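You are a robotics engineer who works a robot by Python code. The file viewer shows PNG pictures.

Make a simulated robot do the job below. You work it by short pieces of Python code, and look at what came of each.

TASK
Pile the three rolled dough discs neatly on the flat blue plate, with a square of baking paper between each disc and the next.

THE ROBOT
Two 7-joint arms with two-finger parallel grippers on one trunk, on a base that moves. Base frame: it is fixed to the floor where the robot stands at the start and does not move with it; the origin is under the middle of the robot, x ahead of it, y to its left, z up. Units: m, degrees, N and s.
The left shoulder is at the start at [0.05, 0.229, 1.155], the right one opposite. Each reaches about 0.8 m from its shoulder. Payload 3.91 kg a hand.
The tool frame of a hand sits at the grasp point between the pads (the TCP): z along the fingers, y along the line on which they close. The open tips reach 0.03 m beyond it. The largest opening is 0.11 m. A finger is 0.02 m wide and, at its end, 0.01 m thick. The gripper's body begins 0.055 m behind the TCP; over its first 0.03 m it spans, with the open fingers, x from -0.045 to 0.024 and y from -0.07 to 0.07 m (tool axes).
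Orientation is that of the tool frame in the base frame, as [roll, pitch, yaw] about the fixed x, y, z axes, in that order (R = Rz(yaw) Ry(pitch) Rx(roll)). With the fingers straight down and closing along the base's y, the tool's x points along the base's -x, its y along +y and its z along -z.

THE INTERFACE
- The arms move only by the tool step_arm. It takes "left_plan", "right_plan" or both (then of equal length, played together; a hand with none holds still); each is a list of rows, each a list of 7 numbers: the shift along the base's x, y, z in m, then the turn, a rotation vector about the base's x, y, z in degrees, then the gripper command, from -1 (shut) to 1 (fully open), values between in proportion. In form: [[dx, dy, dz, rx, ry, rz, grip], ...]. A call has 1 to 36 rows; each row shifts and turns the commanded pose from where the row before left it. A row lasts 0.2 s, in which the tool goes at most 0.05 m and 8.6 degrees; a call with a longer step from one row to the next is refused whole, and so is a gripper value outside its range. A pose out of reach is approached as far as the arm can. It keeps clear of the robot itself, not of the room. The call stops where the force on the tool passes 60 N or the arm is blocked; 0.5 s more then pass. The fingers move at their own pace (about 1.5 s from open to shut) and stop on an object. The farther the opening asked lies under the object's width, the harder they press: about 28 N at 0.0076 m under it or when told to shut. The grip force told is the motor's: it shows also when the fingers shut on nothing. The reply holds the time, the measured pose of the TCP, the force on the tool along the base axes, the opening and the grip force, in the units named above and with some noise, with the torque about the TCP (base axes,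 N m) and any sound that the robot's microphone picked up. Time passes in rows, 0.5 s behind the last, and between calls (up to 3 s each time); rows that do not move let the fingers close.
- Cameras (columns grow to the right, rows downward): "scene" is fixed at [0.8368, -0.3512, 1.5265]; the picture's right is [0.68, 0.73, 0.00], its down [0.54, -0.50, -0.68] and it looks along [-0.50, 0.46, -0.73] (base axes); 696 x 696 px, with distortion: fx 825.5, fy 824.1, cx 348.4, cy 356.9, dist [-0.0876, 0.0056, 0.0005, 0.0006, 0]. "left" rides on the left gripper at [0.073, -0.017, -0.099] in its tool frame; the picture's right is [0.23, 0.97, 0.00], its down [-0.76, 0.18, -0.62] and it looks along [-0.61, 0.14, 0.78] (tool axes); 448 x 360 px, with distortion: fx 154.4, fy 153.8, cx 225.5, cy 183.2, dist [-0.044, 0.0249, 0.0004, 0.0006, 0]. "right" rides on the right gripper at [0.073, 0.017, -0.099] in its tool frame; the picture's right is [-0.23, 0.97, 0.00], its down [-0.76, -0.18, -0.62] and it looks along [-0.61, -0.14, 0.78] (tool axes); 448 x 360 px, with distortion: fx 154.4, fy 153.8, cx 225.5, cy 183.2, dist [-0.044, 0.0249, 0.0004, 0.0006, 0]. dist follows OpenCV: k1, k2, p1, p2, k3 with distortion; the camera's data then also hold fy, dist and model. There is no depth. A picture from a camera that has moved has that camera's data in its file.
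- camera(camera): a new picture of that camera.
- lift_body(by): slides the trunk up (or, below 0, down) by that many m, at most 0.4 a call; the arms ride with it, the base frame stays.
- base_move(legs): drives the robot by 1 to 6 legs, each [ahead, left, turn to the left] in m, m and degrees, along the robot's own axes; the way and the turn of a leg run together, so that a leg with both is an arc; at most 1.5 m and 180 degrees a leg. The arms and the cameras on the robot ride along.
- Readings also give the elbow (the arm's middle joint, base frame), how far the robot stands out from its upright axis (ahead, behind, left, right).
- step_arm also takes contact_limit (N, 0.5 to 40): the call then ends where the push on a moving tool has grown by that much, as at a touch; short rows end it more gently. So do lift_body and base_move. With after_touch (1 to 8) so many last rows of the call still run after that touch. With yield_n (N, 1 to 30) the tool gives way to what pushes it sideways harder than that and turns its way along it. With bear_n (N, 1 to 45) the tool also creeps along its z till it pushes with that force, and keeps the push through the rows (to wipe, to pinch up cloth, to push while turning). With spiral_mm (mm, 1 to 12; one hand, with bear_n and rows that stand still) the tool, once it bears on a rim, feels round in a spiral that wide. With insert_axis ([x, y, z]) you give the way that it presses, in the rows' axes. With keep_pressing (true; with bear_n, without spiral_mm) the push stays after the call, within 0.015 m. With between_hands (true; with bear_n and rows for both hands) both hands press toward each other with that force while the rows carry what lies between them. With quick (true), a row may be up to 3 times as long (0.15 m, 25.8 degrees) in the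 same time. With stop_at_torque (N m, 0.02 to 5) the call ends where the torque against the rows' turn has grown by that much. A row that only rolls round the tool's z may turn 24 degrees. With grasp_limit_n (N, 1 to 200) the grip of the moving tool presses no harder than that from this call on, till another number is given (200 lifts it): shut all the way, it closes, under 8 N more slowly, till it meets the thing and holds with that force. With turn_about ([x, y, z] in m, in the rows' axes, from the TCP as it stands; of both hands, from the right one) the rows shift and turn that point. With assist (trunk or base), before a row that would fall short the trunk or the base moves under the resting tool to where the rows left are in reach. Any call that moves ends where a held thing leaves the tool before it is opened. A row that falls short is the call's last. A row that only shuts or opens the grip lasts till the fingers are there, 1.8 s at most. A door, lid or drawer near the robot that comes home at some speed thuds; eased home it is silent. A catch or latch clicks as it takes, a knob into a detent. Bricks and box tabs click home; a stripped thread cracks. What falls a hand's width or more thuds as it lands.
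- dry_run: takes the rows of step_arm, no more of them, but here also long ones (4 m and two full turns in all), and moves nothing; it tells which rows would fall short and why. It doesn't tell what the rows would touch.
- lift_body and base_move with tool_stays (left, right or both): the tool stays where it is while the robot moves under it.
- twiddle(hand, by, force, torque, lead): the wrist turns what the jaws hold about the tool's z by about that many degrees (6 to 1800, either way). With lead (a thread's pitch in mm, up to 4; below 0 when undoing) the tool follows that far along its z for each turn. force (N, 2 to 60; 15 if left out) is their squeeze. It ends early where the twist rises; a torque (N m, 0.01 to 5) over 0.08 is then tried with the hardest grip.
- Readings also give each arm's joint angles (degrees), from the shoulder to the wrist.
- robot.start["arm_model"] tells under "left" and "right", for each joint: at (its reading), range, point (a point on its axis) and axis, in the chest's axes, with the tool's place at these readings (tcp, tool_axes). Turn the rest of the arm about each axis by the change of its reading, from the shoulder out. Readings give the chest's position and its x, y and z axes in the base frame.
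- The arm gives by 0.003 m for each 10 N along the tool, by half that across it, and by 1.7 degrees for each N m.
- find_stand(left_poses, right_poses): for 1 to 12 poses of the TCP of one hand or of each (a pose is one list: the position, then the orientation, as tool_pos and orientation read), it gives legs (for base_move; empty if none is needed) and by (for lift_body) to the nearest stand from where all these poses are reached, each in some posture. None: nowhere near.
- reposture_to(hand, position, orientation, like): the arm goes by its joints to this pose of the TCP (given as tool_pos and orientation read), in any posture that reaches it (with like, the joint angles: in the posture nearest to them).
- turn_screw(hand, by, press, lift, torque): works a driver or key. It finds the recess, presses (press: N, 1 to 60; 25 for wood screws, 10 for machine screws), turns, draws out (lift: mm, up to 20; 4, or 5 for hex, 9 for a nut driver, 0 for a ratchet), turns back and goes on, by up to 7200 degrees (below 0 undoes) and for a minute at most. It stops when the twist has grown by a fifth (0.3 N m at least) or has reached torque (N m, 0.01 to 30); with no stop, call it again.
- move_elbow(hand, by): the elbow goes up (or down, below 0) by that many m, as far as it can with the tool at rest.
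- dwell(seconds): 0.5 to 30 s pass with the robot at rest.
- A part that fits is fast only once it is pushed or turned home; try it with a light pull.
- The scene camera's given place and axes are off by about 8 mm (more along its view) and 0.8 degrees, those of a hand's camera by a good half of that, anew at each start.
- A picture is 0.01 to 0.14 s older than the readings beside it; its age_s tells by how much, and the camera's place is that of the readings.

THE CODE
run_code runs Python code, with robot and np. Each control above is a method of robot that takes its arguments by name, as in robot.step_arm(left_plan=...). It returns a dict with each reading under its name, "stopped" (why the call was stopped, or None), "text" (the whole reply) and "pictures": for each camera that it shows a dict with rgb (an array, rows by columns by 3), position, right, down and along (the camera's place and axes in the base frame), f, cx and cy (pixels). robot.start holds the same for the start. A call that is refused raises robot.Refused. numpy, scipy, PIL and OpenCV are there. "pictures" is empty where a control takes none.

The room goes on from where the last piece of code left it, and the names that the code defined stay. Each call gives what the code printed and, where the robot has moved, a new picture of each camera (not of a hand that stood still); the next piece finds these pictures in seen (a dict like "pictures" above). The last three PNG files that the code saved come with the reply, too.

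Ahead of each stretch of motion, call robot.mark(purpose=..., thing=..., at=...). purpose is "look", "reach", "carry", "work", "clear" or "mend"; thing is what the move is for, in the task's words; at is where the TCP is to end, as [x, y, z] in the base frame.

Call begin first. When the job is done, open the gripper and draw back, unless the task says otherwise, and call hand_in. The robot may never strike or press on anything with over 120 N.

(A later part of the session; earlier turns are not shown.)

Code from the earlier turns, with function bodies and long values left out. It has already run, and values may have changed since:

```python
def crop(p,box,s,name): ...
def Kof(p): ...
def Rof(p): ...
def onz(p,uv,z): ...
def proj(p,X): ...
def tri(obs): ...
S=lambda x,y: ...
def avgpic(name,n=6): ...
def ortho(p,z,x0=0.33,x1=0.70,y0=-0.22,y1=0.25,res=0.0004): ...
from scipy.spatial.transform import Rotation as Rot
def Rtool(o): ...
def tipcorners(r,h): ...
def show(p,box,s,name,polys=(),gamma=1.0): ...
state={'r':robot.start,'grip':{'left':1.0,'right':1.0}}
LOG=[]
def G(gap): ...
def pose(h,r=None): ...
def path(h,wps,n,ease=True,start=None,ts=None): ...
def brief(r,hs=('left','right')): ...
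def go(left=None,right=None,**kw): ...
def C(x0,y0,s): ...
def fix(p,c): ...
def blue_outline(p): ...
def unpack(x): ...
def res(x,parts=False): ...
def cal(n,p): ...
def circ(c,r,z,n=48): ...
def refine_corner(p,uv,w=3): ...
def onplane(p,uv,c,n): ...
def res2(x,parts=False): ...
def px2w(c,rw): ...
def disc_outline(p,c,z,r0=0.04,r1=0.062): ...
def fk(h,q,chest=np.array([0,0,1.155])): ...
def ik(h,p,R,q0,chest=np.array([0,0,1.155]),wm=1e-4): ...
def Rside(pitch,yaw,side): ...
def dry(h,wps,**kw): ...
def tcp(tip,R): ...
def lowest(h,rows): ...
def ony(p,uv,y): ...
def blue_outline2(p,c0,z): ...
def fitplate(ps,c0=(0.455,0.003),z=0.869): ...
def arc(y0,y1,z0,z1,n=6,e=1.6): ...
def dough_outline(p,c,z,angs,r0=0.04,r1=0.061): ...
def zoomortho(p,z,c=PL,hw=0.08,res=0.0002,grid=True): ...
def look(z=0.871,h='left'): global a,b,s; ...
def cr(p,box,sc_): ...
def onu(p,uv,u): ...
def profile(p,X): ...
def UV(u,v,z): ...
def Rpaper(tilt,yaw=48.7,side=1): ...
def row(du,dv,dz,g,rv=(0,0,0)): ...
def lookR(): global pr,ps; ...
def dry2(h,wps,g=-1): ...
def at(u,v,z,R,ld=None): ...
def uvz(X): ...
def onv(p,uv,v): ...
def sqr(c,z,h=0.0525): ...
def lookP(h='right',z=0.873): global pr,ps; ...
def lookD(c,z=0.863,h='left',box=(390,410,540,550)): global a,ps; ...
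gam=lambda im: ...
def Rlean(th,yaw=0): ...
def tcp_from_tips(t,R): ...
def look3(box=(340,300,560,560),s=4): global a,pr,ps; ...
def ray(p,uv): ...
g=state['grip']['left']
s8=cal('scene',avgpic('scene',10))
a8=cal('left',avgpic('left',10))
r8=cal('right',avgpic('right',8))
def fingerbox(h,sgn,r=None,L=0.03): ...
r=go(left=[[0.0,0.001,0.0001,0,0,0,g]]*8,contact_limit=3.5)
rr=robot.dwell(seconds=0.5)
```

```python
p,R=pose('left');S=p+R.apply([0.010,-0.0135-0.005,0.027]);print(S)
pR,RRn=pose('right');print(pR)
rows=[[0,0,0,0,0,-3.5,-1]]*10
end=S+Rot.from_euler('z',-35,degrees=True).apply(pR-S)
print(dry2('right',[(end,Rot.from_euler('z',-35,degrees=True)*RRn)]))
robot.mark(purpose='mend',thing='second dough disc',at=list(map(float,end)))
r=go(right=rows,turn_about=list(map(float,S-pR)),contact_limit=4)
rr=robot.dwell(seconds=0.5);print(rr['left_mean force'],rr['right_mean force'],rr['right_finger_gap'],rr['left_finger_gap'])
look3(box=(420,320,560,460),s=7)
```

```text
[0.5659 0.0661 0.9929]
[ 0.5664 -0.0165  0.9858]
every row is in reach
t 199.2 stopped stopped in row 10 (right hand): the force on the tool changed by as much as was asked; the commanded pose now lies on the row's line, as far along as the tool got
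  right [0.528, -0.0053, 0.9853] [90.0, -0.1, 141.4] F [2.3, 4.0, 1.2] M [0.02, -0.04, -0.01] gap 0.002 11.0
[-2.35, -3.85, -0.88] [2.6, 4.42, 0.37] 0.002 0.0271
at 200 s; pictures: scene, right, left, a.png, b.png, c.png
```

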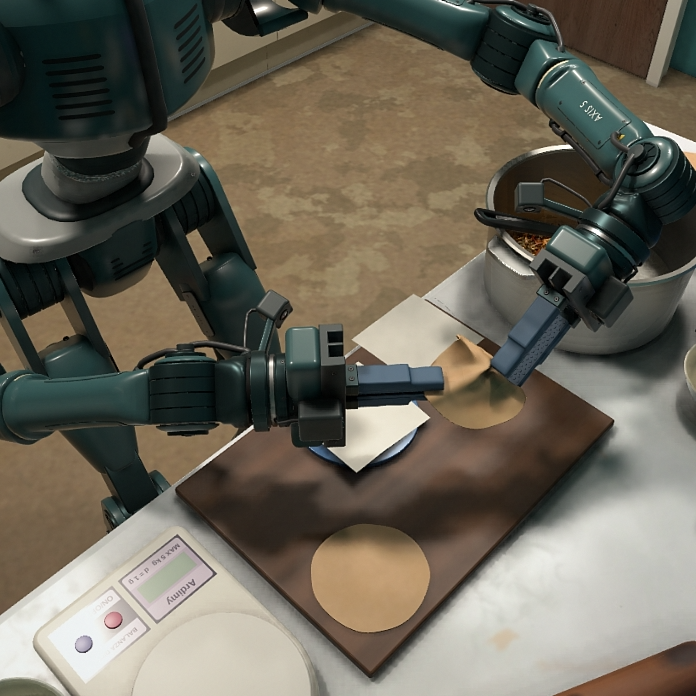

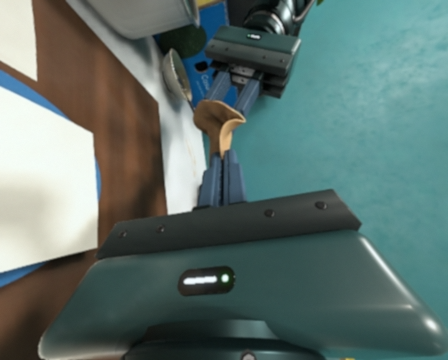

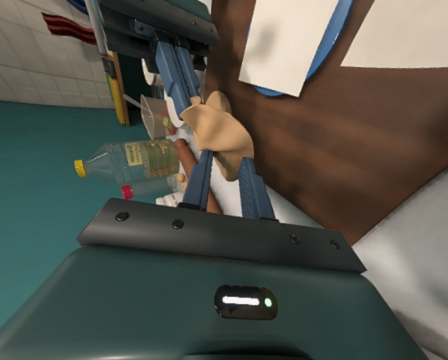

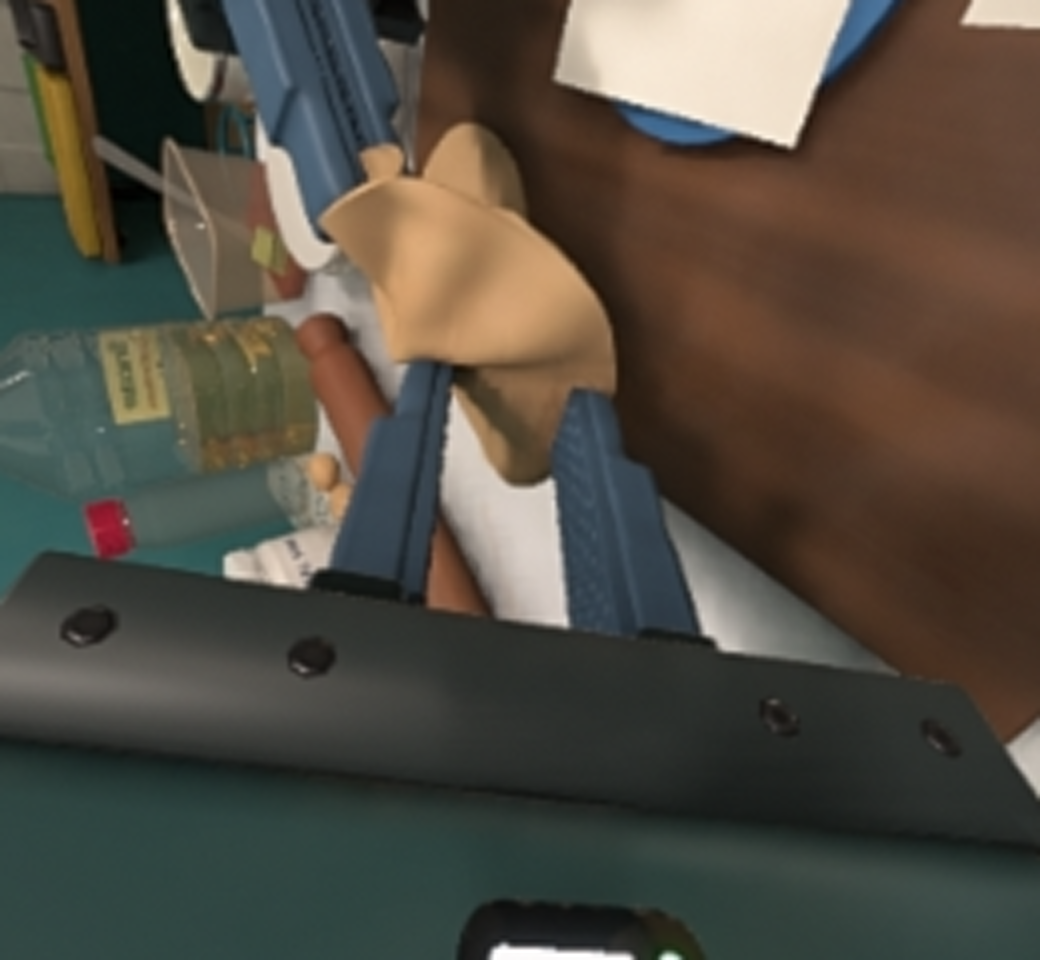

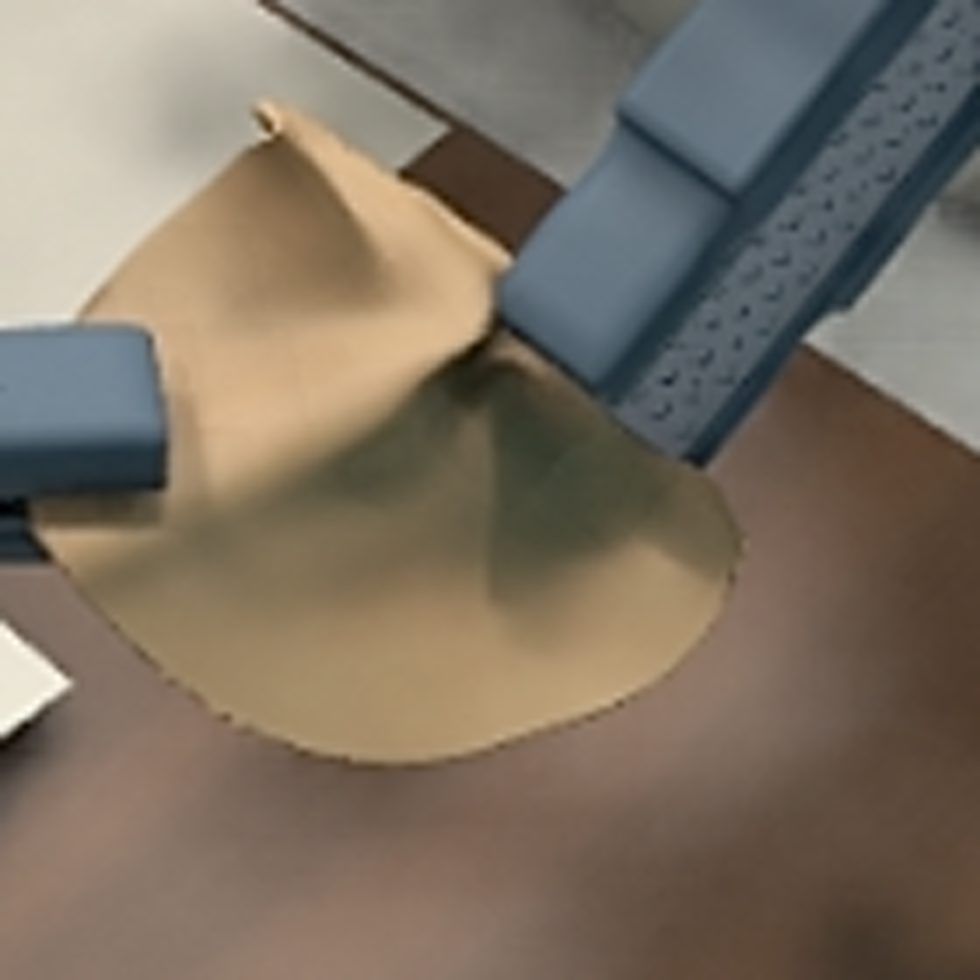

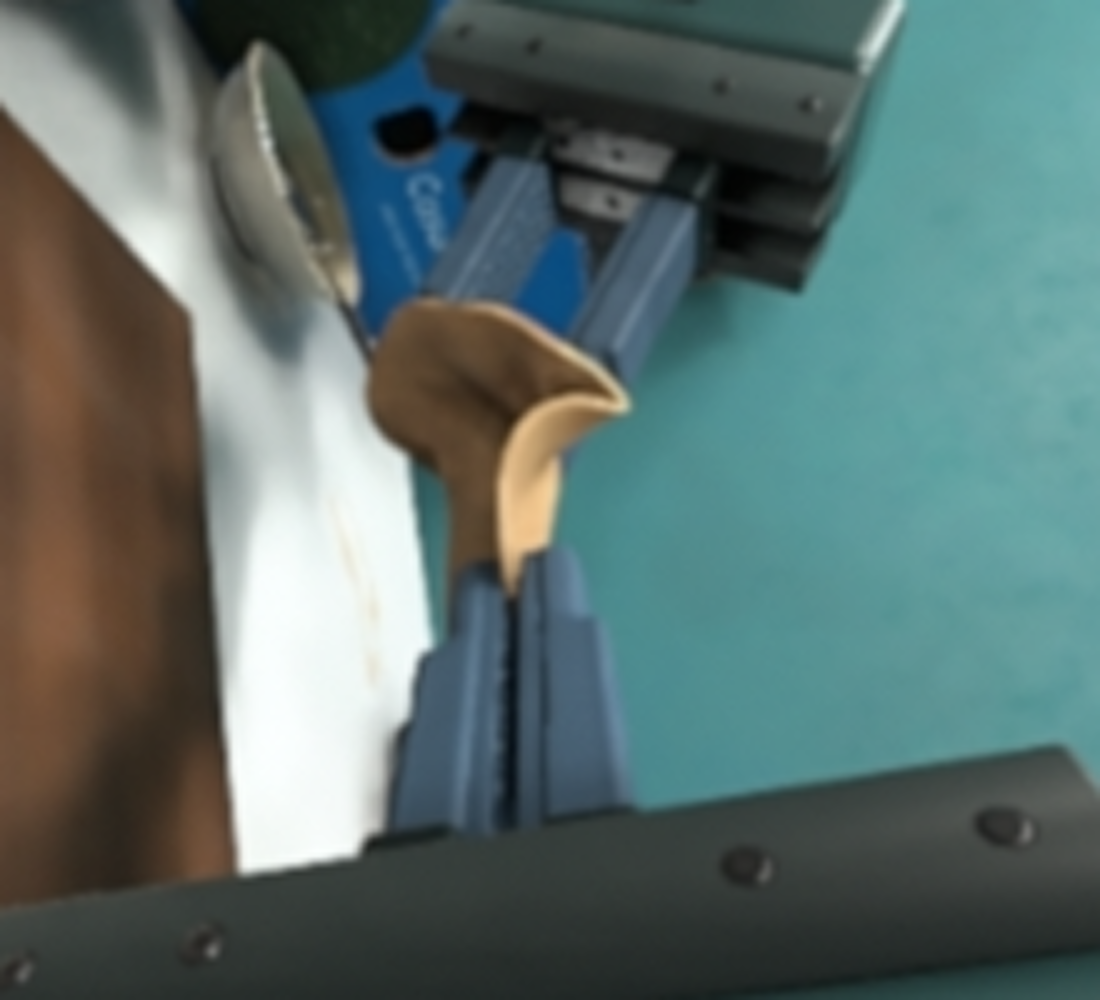

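```python
p,R=pose('left',rr);S=p+R.apply([0.010,-0.0135-0.005,0.027]);print(p,S)
robot.mark(purpose='mend',thing='second dough disc',at=list(map(float,p+[0,0,0.115])))
r=robot.lift_body(by=0.115);state['r']=r;LOG.append(r);brief(r,['left','right'])
p,R=pose('left');S=p+R.apply([0.010,-0.0135-0.005,0.027])
Q=Rot.from_euler('x',-36,degrees=True);end=S+Q.apply(p-S)
print(dry2('left',[(end,Q*R)],g=g))
Q=Rot.from_euler('x',-50,degrees=True);print(dry2('left',[(S+Q.apply(p-S),Q*R)],g=g))
print(r['left_elbow'],r['left_joint angles'])
```

```text
[0.5728 0.0963 0.9919] [0.5622 0.0638 0.991 ]
t 202.1 stopped None
  left [0.5726, 0.0967, 1.1054] [-125.9, 0.2, 179.0] F [-2.9, -3.3, -1.6] M [0.04, -0.02, -0.1] gap 0.0271 0.1
  right [0.5266, -0.0053, 1.1014] [90.0, -0.1, 141.4] F [3.1, 4.8, 0.2] M [0.05, 0.0, 0.01] gap 0.002 11.5
every row is in reach
left hand would fall short: row 1 (row 1: joint 7 at its end (1 is at the shoulder); short by 0.006 m and 12.0 degrees; another posture of the arm reaches the last pose; with assist the robot looks for a place from which the rows are in reach)
[0.3037, 0.3821, 1.1914] [70.6, 33.3, -65.2, 68.0, -61.8, 70.8, -157.0]
at 202 s; pictures: scene, right, left
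```

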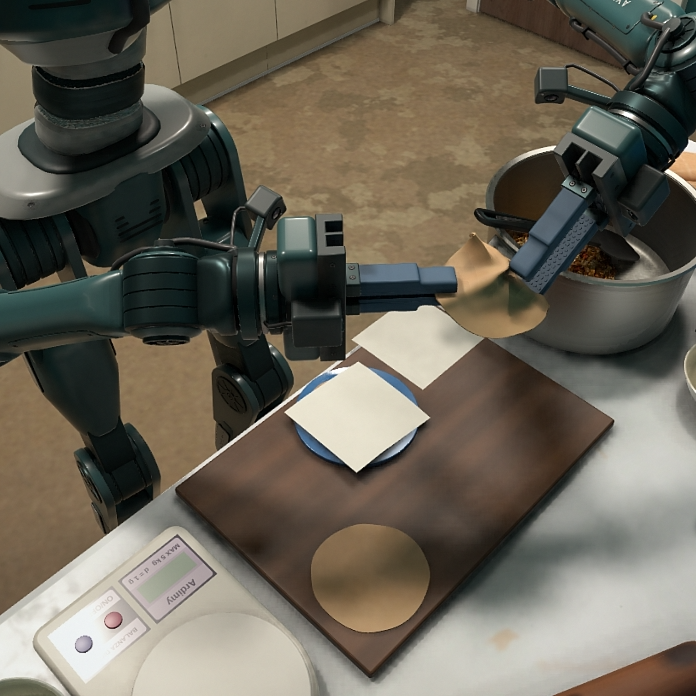

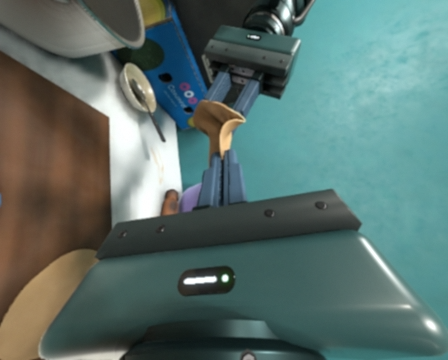

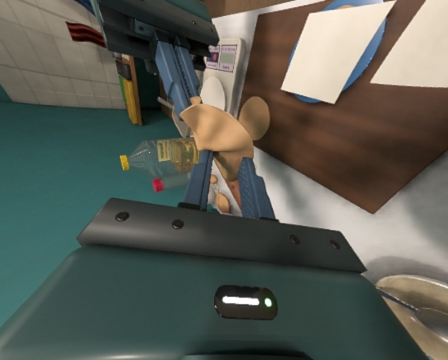

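```python
Q=Rot.from_euler('x',-30,degrees=True);end=S+Q.apply(p-S)+[0.001,0.002,0]
robot.mark(purpose='mend',thing='second dough disc',at=list(map(float,end)))
rows=[[0.0001,0.0002,0,-3,0,0,g]]*10
r=go(left=rows,turn_about=list(map(float,S-p)),contact_limit=5)
print(r['left_elbow'],r['left_joint angles'])
rr=robot.dwell(seconds=0.5);print(rr['left_mean force'],rr['right_mean force'],rr['right_finger_gap'],rr['left_finger_gap'])
look3(box=(420,210,580,370),s=6)
```

```text
t 204.6 stopped None
  left [0.5742, 0.0949, 1.0899] [-96.4, 0.6, 179.4] F [-4.0, -4.9, -2.7] M [0.16, -0.1, -0.07] gap 0.0267 0.1
[0.2799, 0.3308, 1.0909] [47.7, 20.5, -28.1, 57.7, -63.7, 80.7, -172.3]
[-3.56, -5.44, -1.98] [3.85, 5.3, 2.05] 0.002 0.0267
at 206 s; pictures: scene, left, a.png, b.png, c.png
```

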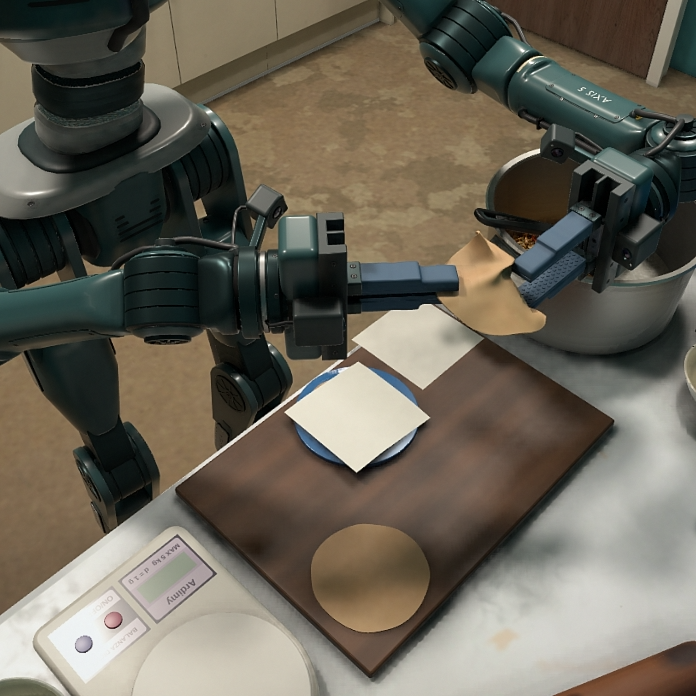

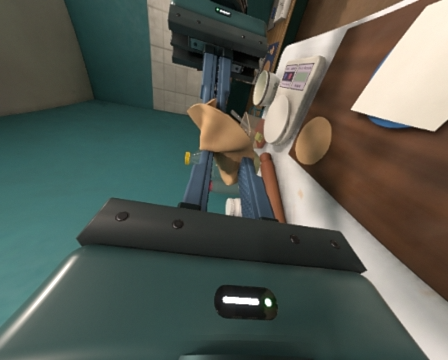

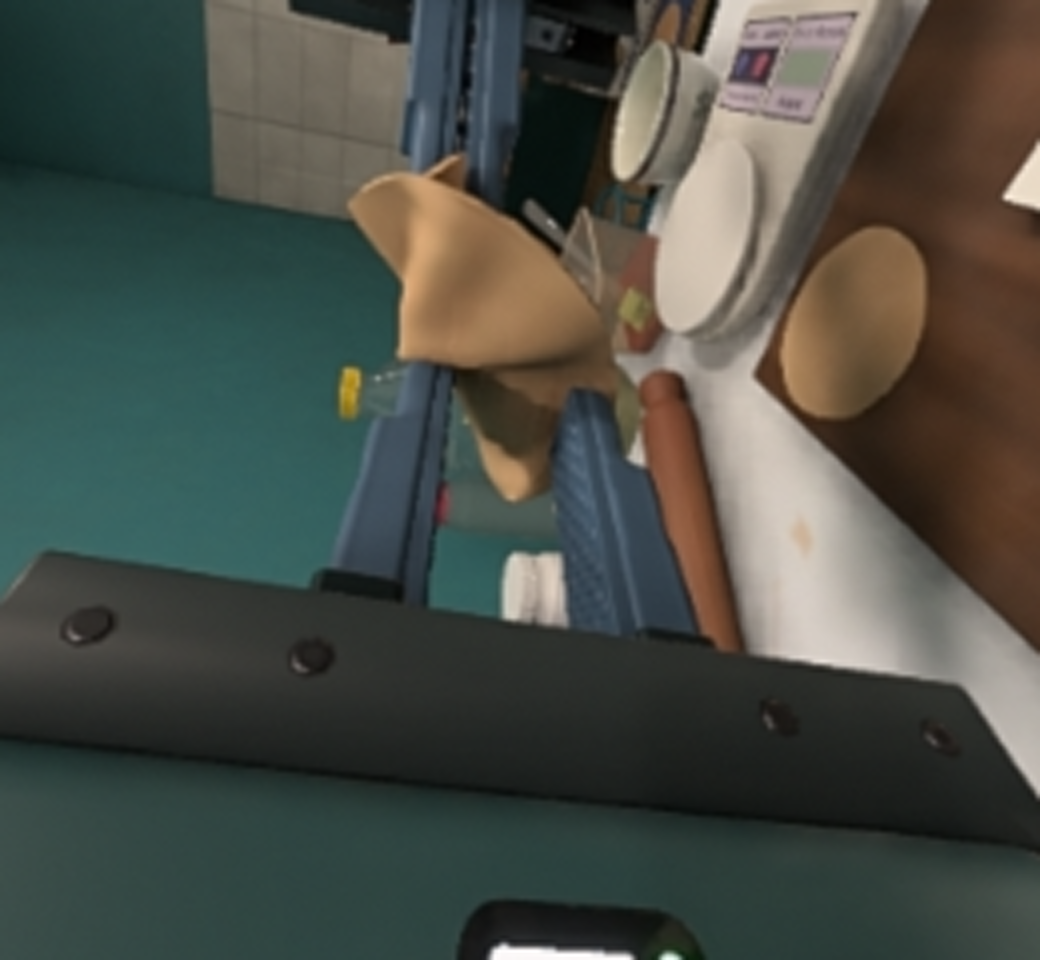

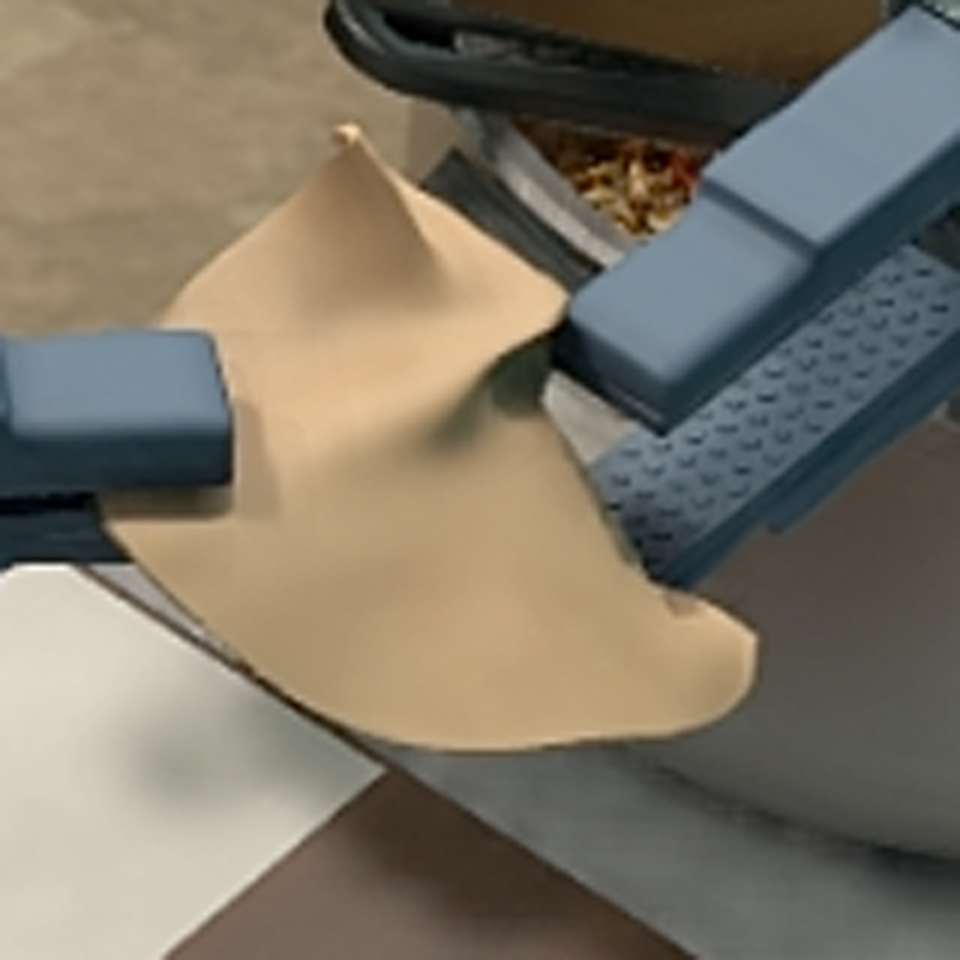

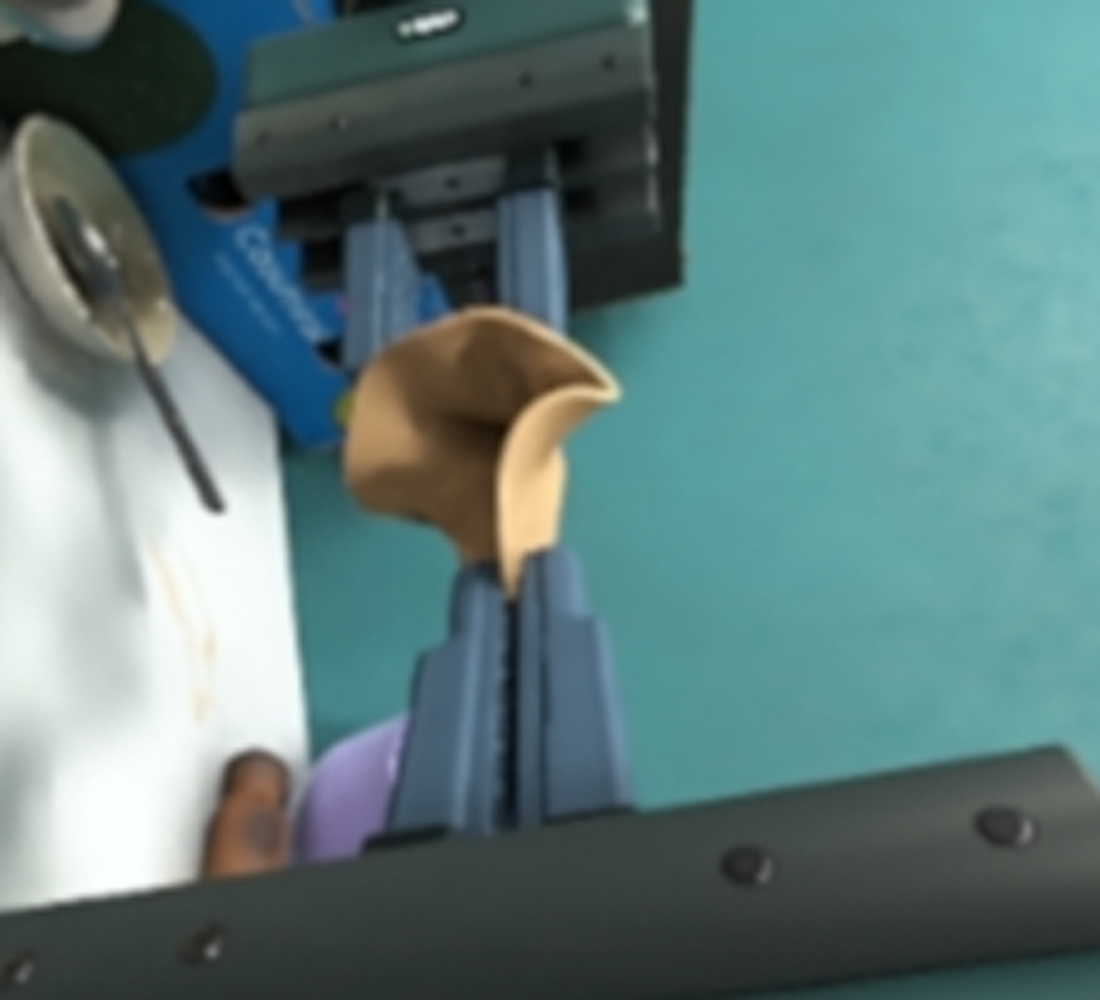

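```python
pR,RRn=pose('right',rr)
robot.mark(purpose='mend',thing='second dough disc',at=list(map(float,pR+[-0.007,-0.009,0.008])))
r=go(right=[[-0.0007,-0.0009,0.0008,0,0,0,-1]]*10,contact_limit=6)
rr=robot.dwell(seconds=0.5);print(rr['left_mean force'],rr['right_mean force'],rr['right_finger_gap'],rr['left_finger_gap'],rr['left_tool_pos'],rr['right_tool_pos'])
look3(box=(420,210,580,370),s=6)
```

```text
t 207.9 stopped None
  right [0.5213, -0.0115, 1.1101] [89.9, -0.1, 141.4] F [6.1, 10.0, 0.5] M [0.03, -0.03, 0.03] gap 0.002 11.4
[-4.09, -6.22, 0.62] [4.31, 6.35, -0.04] 0.002 0.0273 [0.5759, 0.0972, 1.092] [0.5195, -0.0141, 1.1092]
at 209 s; pictures: scene, right, a.png, b.png, c.png
```

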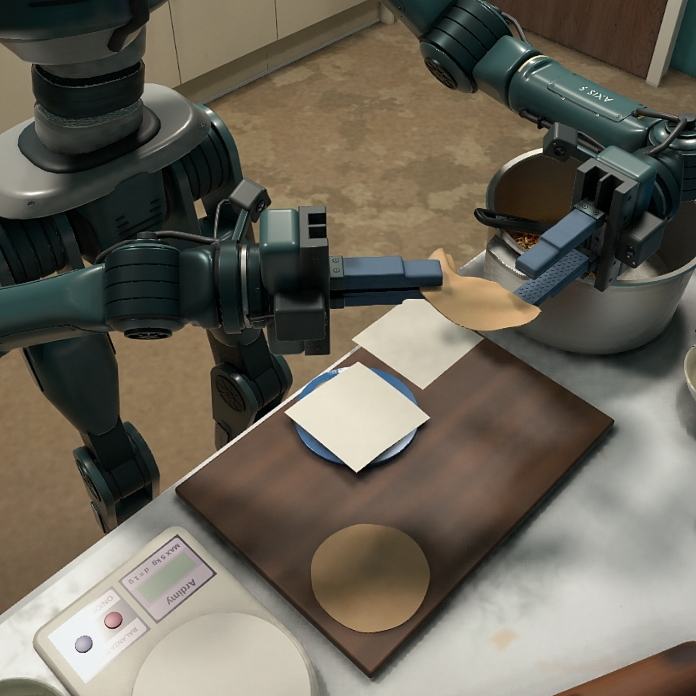

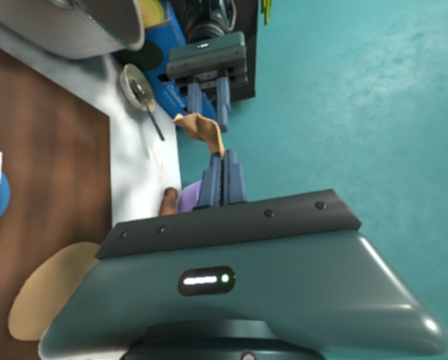

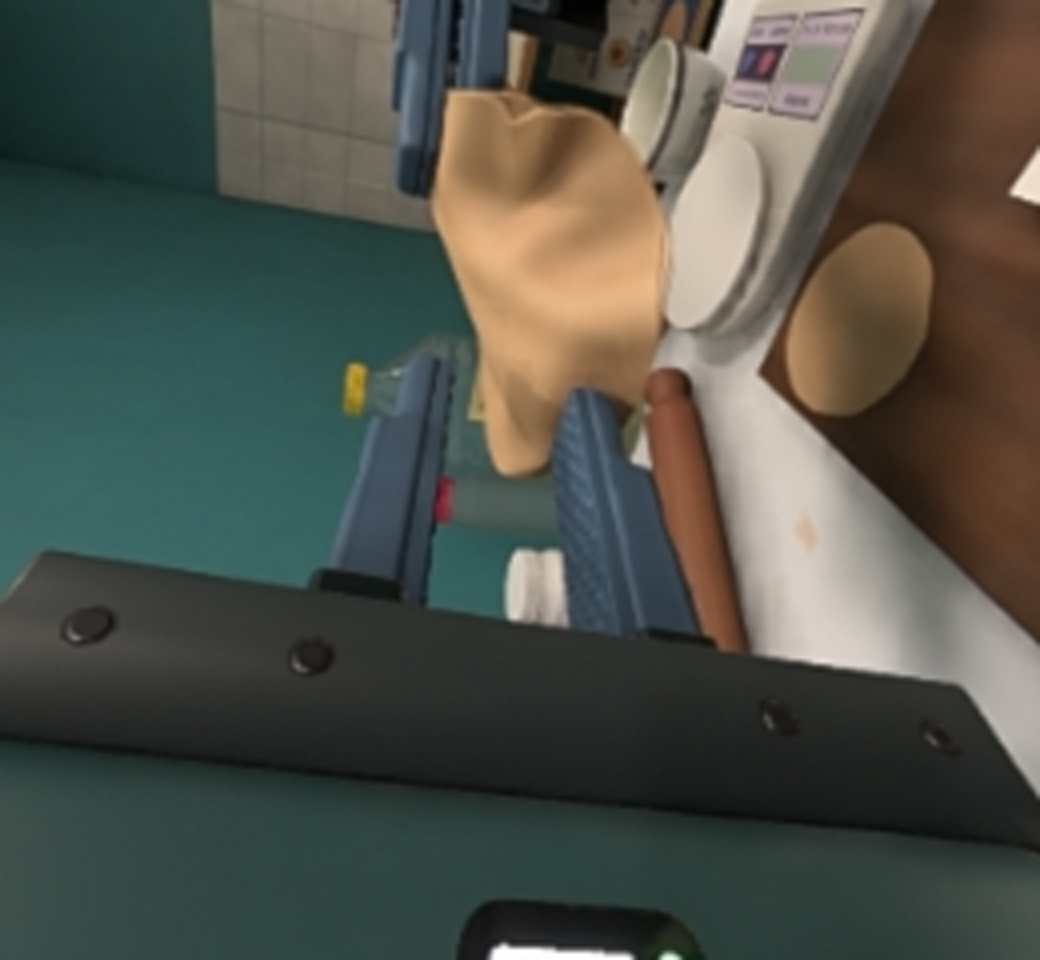

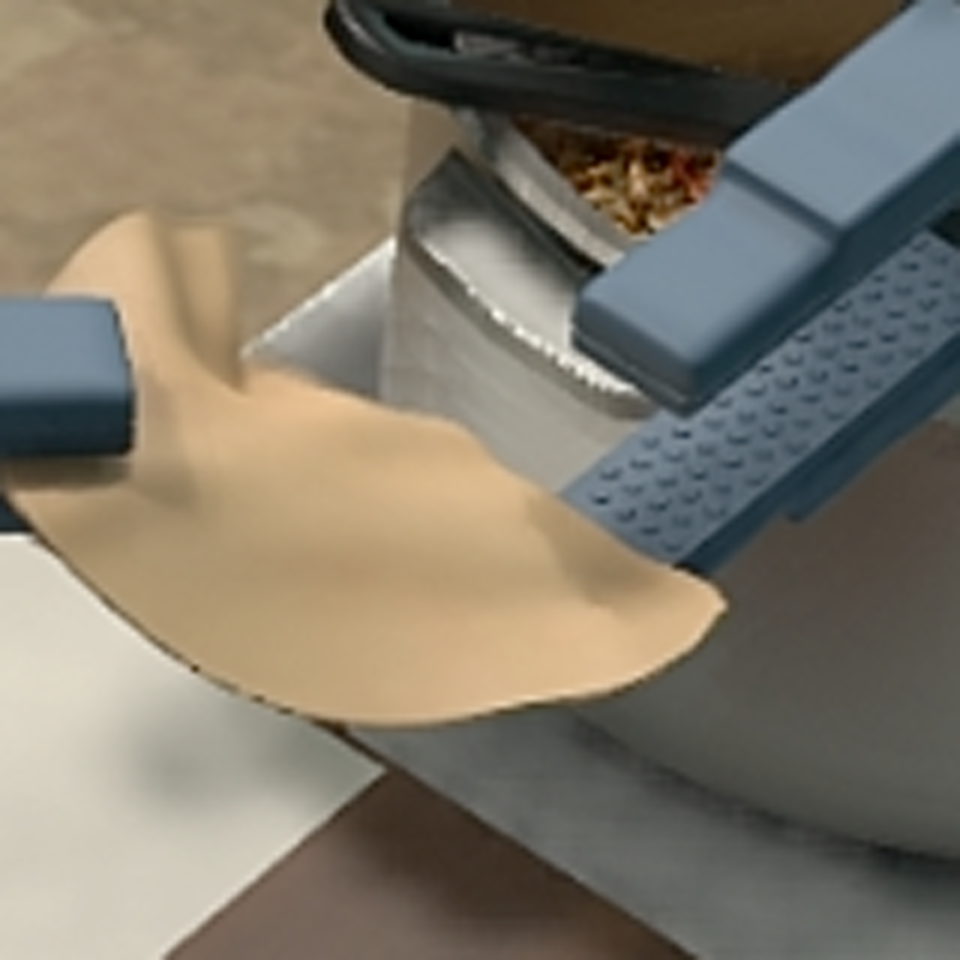

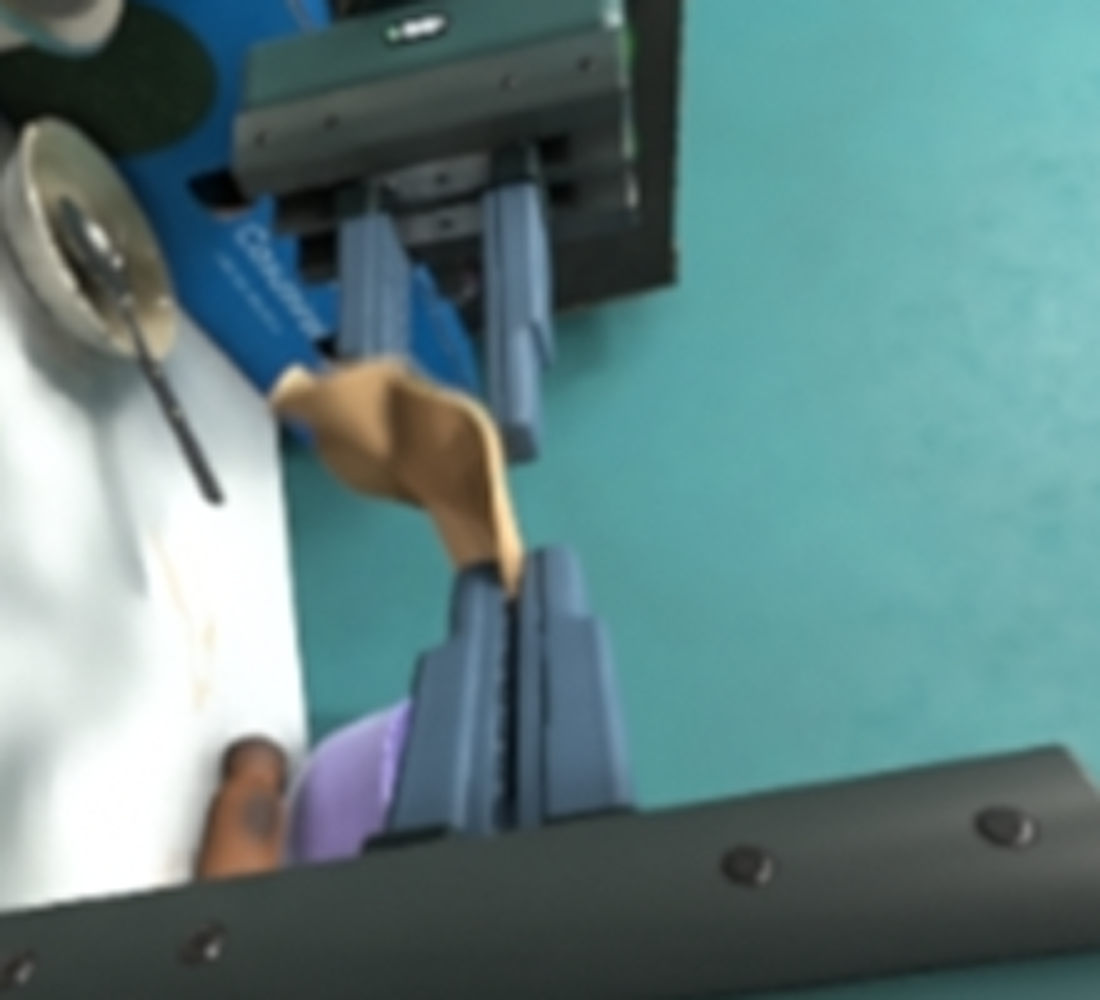

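```python
rr=robot.dwell(seconds=0.5);state['r']=rr;print(rr['left_mean force'],rr['right_mean force'],rr['right_finger_gap'],rr['left_finger_gap'],rr['left_tool_pos'],rr['right_tool_pos'])
s8=cal('scene',avgpic('scene',6));a8=cal('left',avgpic('left',6))
show(s8,(480,270,560,340),14,'a.png',fingerbox('left',1)+fingerbox('left',-1),0.8)
show(a8,(195,110,285,200),11,'b.png',fingerbox('left',1)+fingerbox('left',-1),0.8)
```

```text
[-1.31, -1.83, 0.86] [1.54, 1.65, -1.24] 0.002 0.0273 [0.5759, 0.0969, 1.0917] [0.5197, -0.0141, 1.1093]
at 209 s; pictures: scene, a.png, b.png
```

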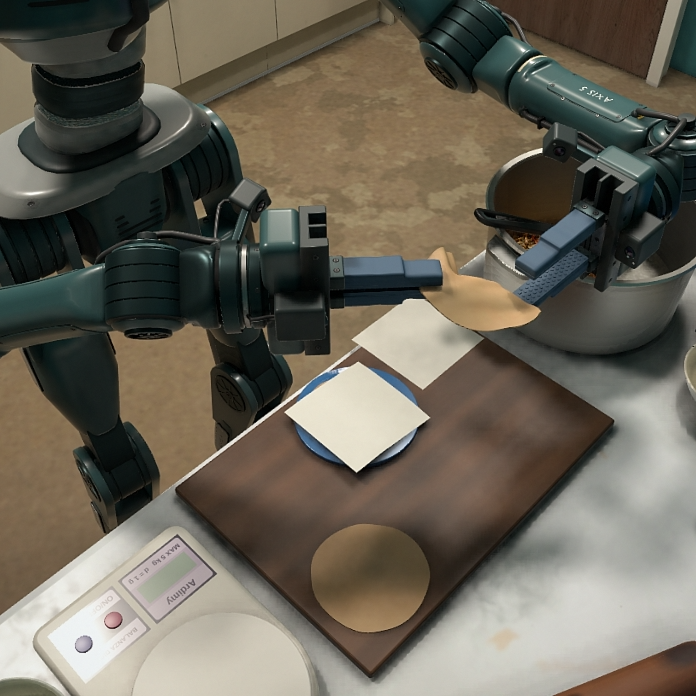

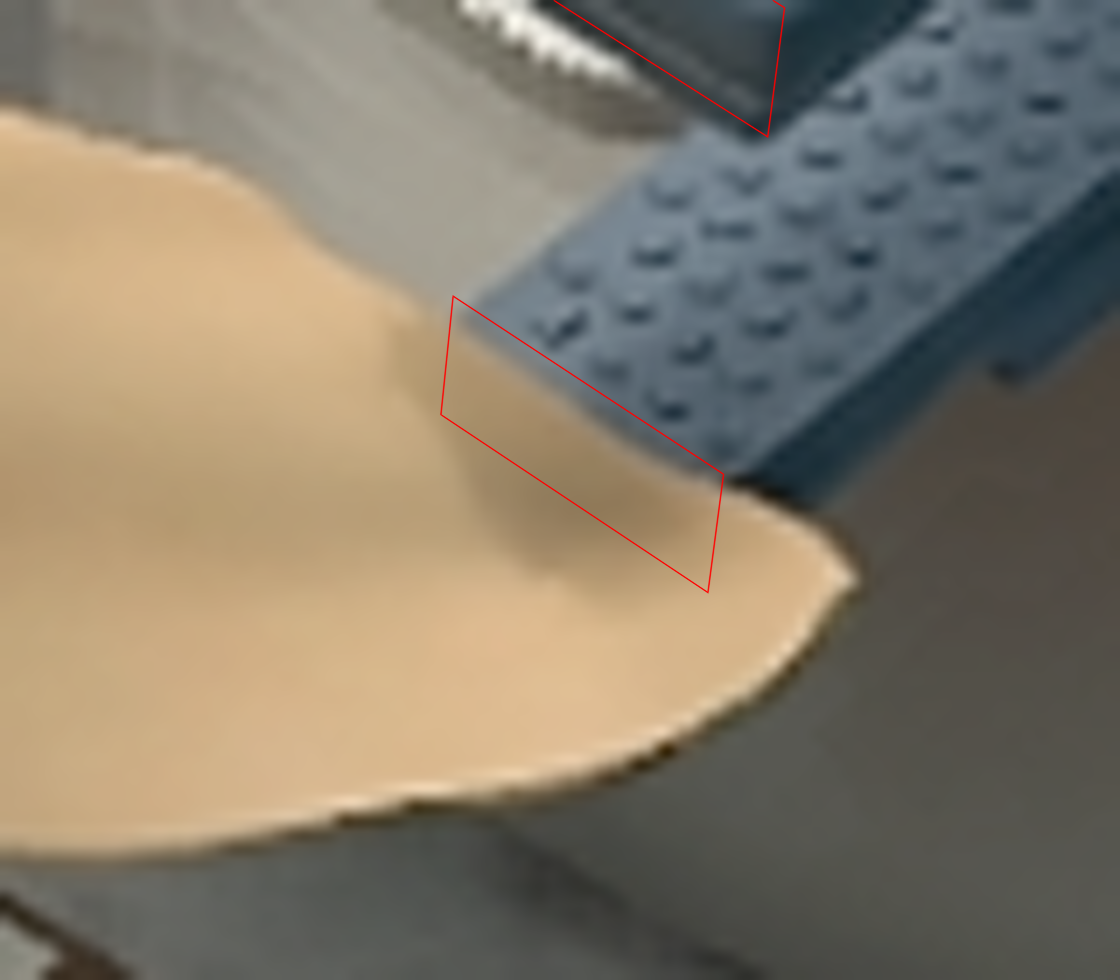

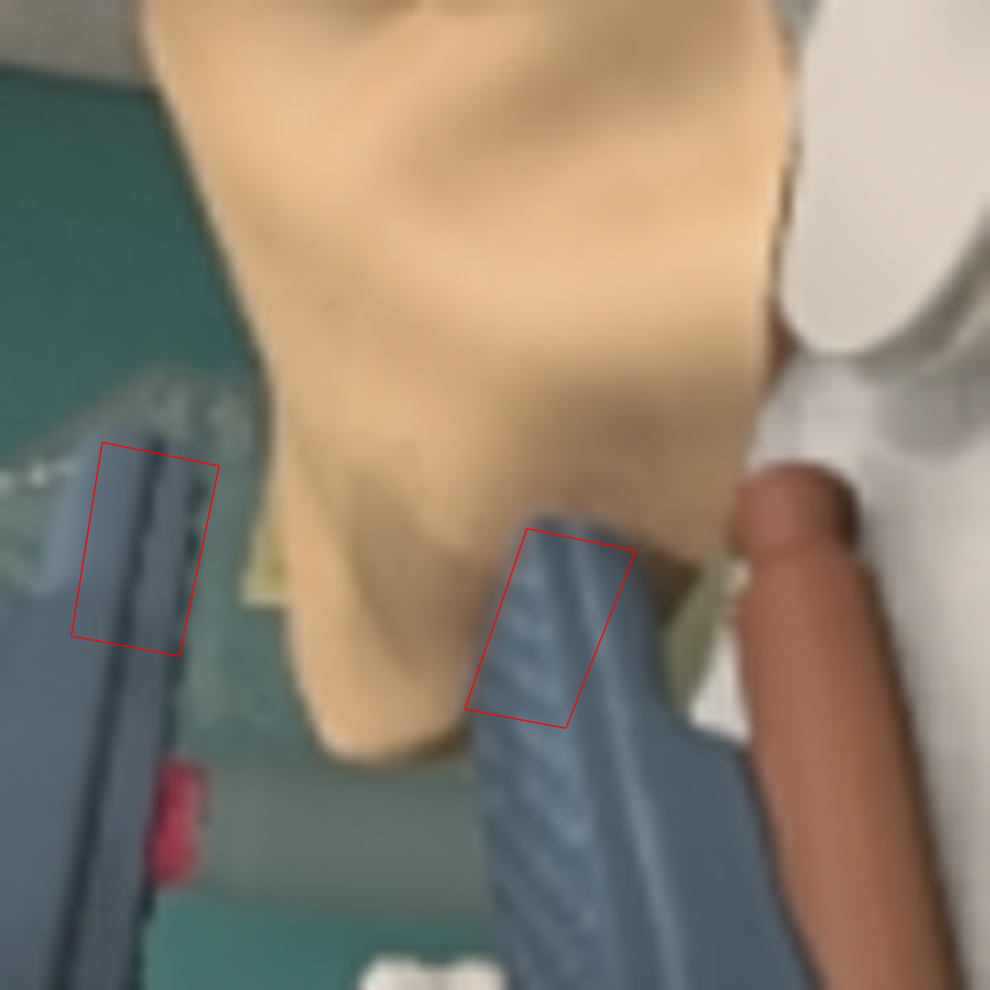

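```python
p,R=pose('left');SA=p+R.apply([-0.008,0.0135+0.007,0.029]);pR,RRn=pose('right');print(SA)
tips=pR+RRn.apply([0,0,0.03]);v=tips-SA;d0=np.linalg.norm(v);az0=np.arctan2(v[1],v[0]);el0=np.arcsin(v[2]/d0);print(d0,np.degrees([az0,el0]))
wps=[]
for f in (0.33,0.66,1.0):
    az=az0+np.radians(28)*f;el=el0*(1-f);d=d0+0.004*f
    Rn=Rot.from_euler('z',28*f,degrees=True)*RRn
    wps.append((tcp_from_tips(SA+d*np.array([np.cos(el)*np.cos(az),np.cos(el)*np.sin(az),np.sin(el)]),Rn),Rn,None))
rows=path('right',wps,12)
print(robot.dry_run(right_plan=rows)['text'])
robot.mark(purpose='mend',thing='second dough disc',at=list(map(float,wps[-1][0])))
r=go(right=rows)
rr=robot.dwell(seconds=0.5);print(rr['left_mean force'],rr['right_mean force'],rr['right_finger_gap'])
look3(box=(420,230,600,400),s=6)
```

```text
[0.584  0.0701 1.0684]
0.08621669090061686 [-126.8138   28.2703]
every row is in reach
t 212.1 stopped None
  right [0.565, -0.0477, 1.0686] [89.7, 0.0, 169.4] F [0.3, 3.4, 0.3] M [-0.01, -0.01, 0.04] gap 0.002 11.6
[-0.25, -3.42, -0.32] [-0.02, 3.54, 0.1] 0.002
at 213 s; pictures: scene, right, a.png, b.png, c.png
```

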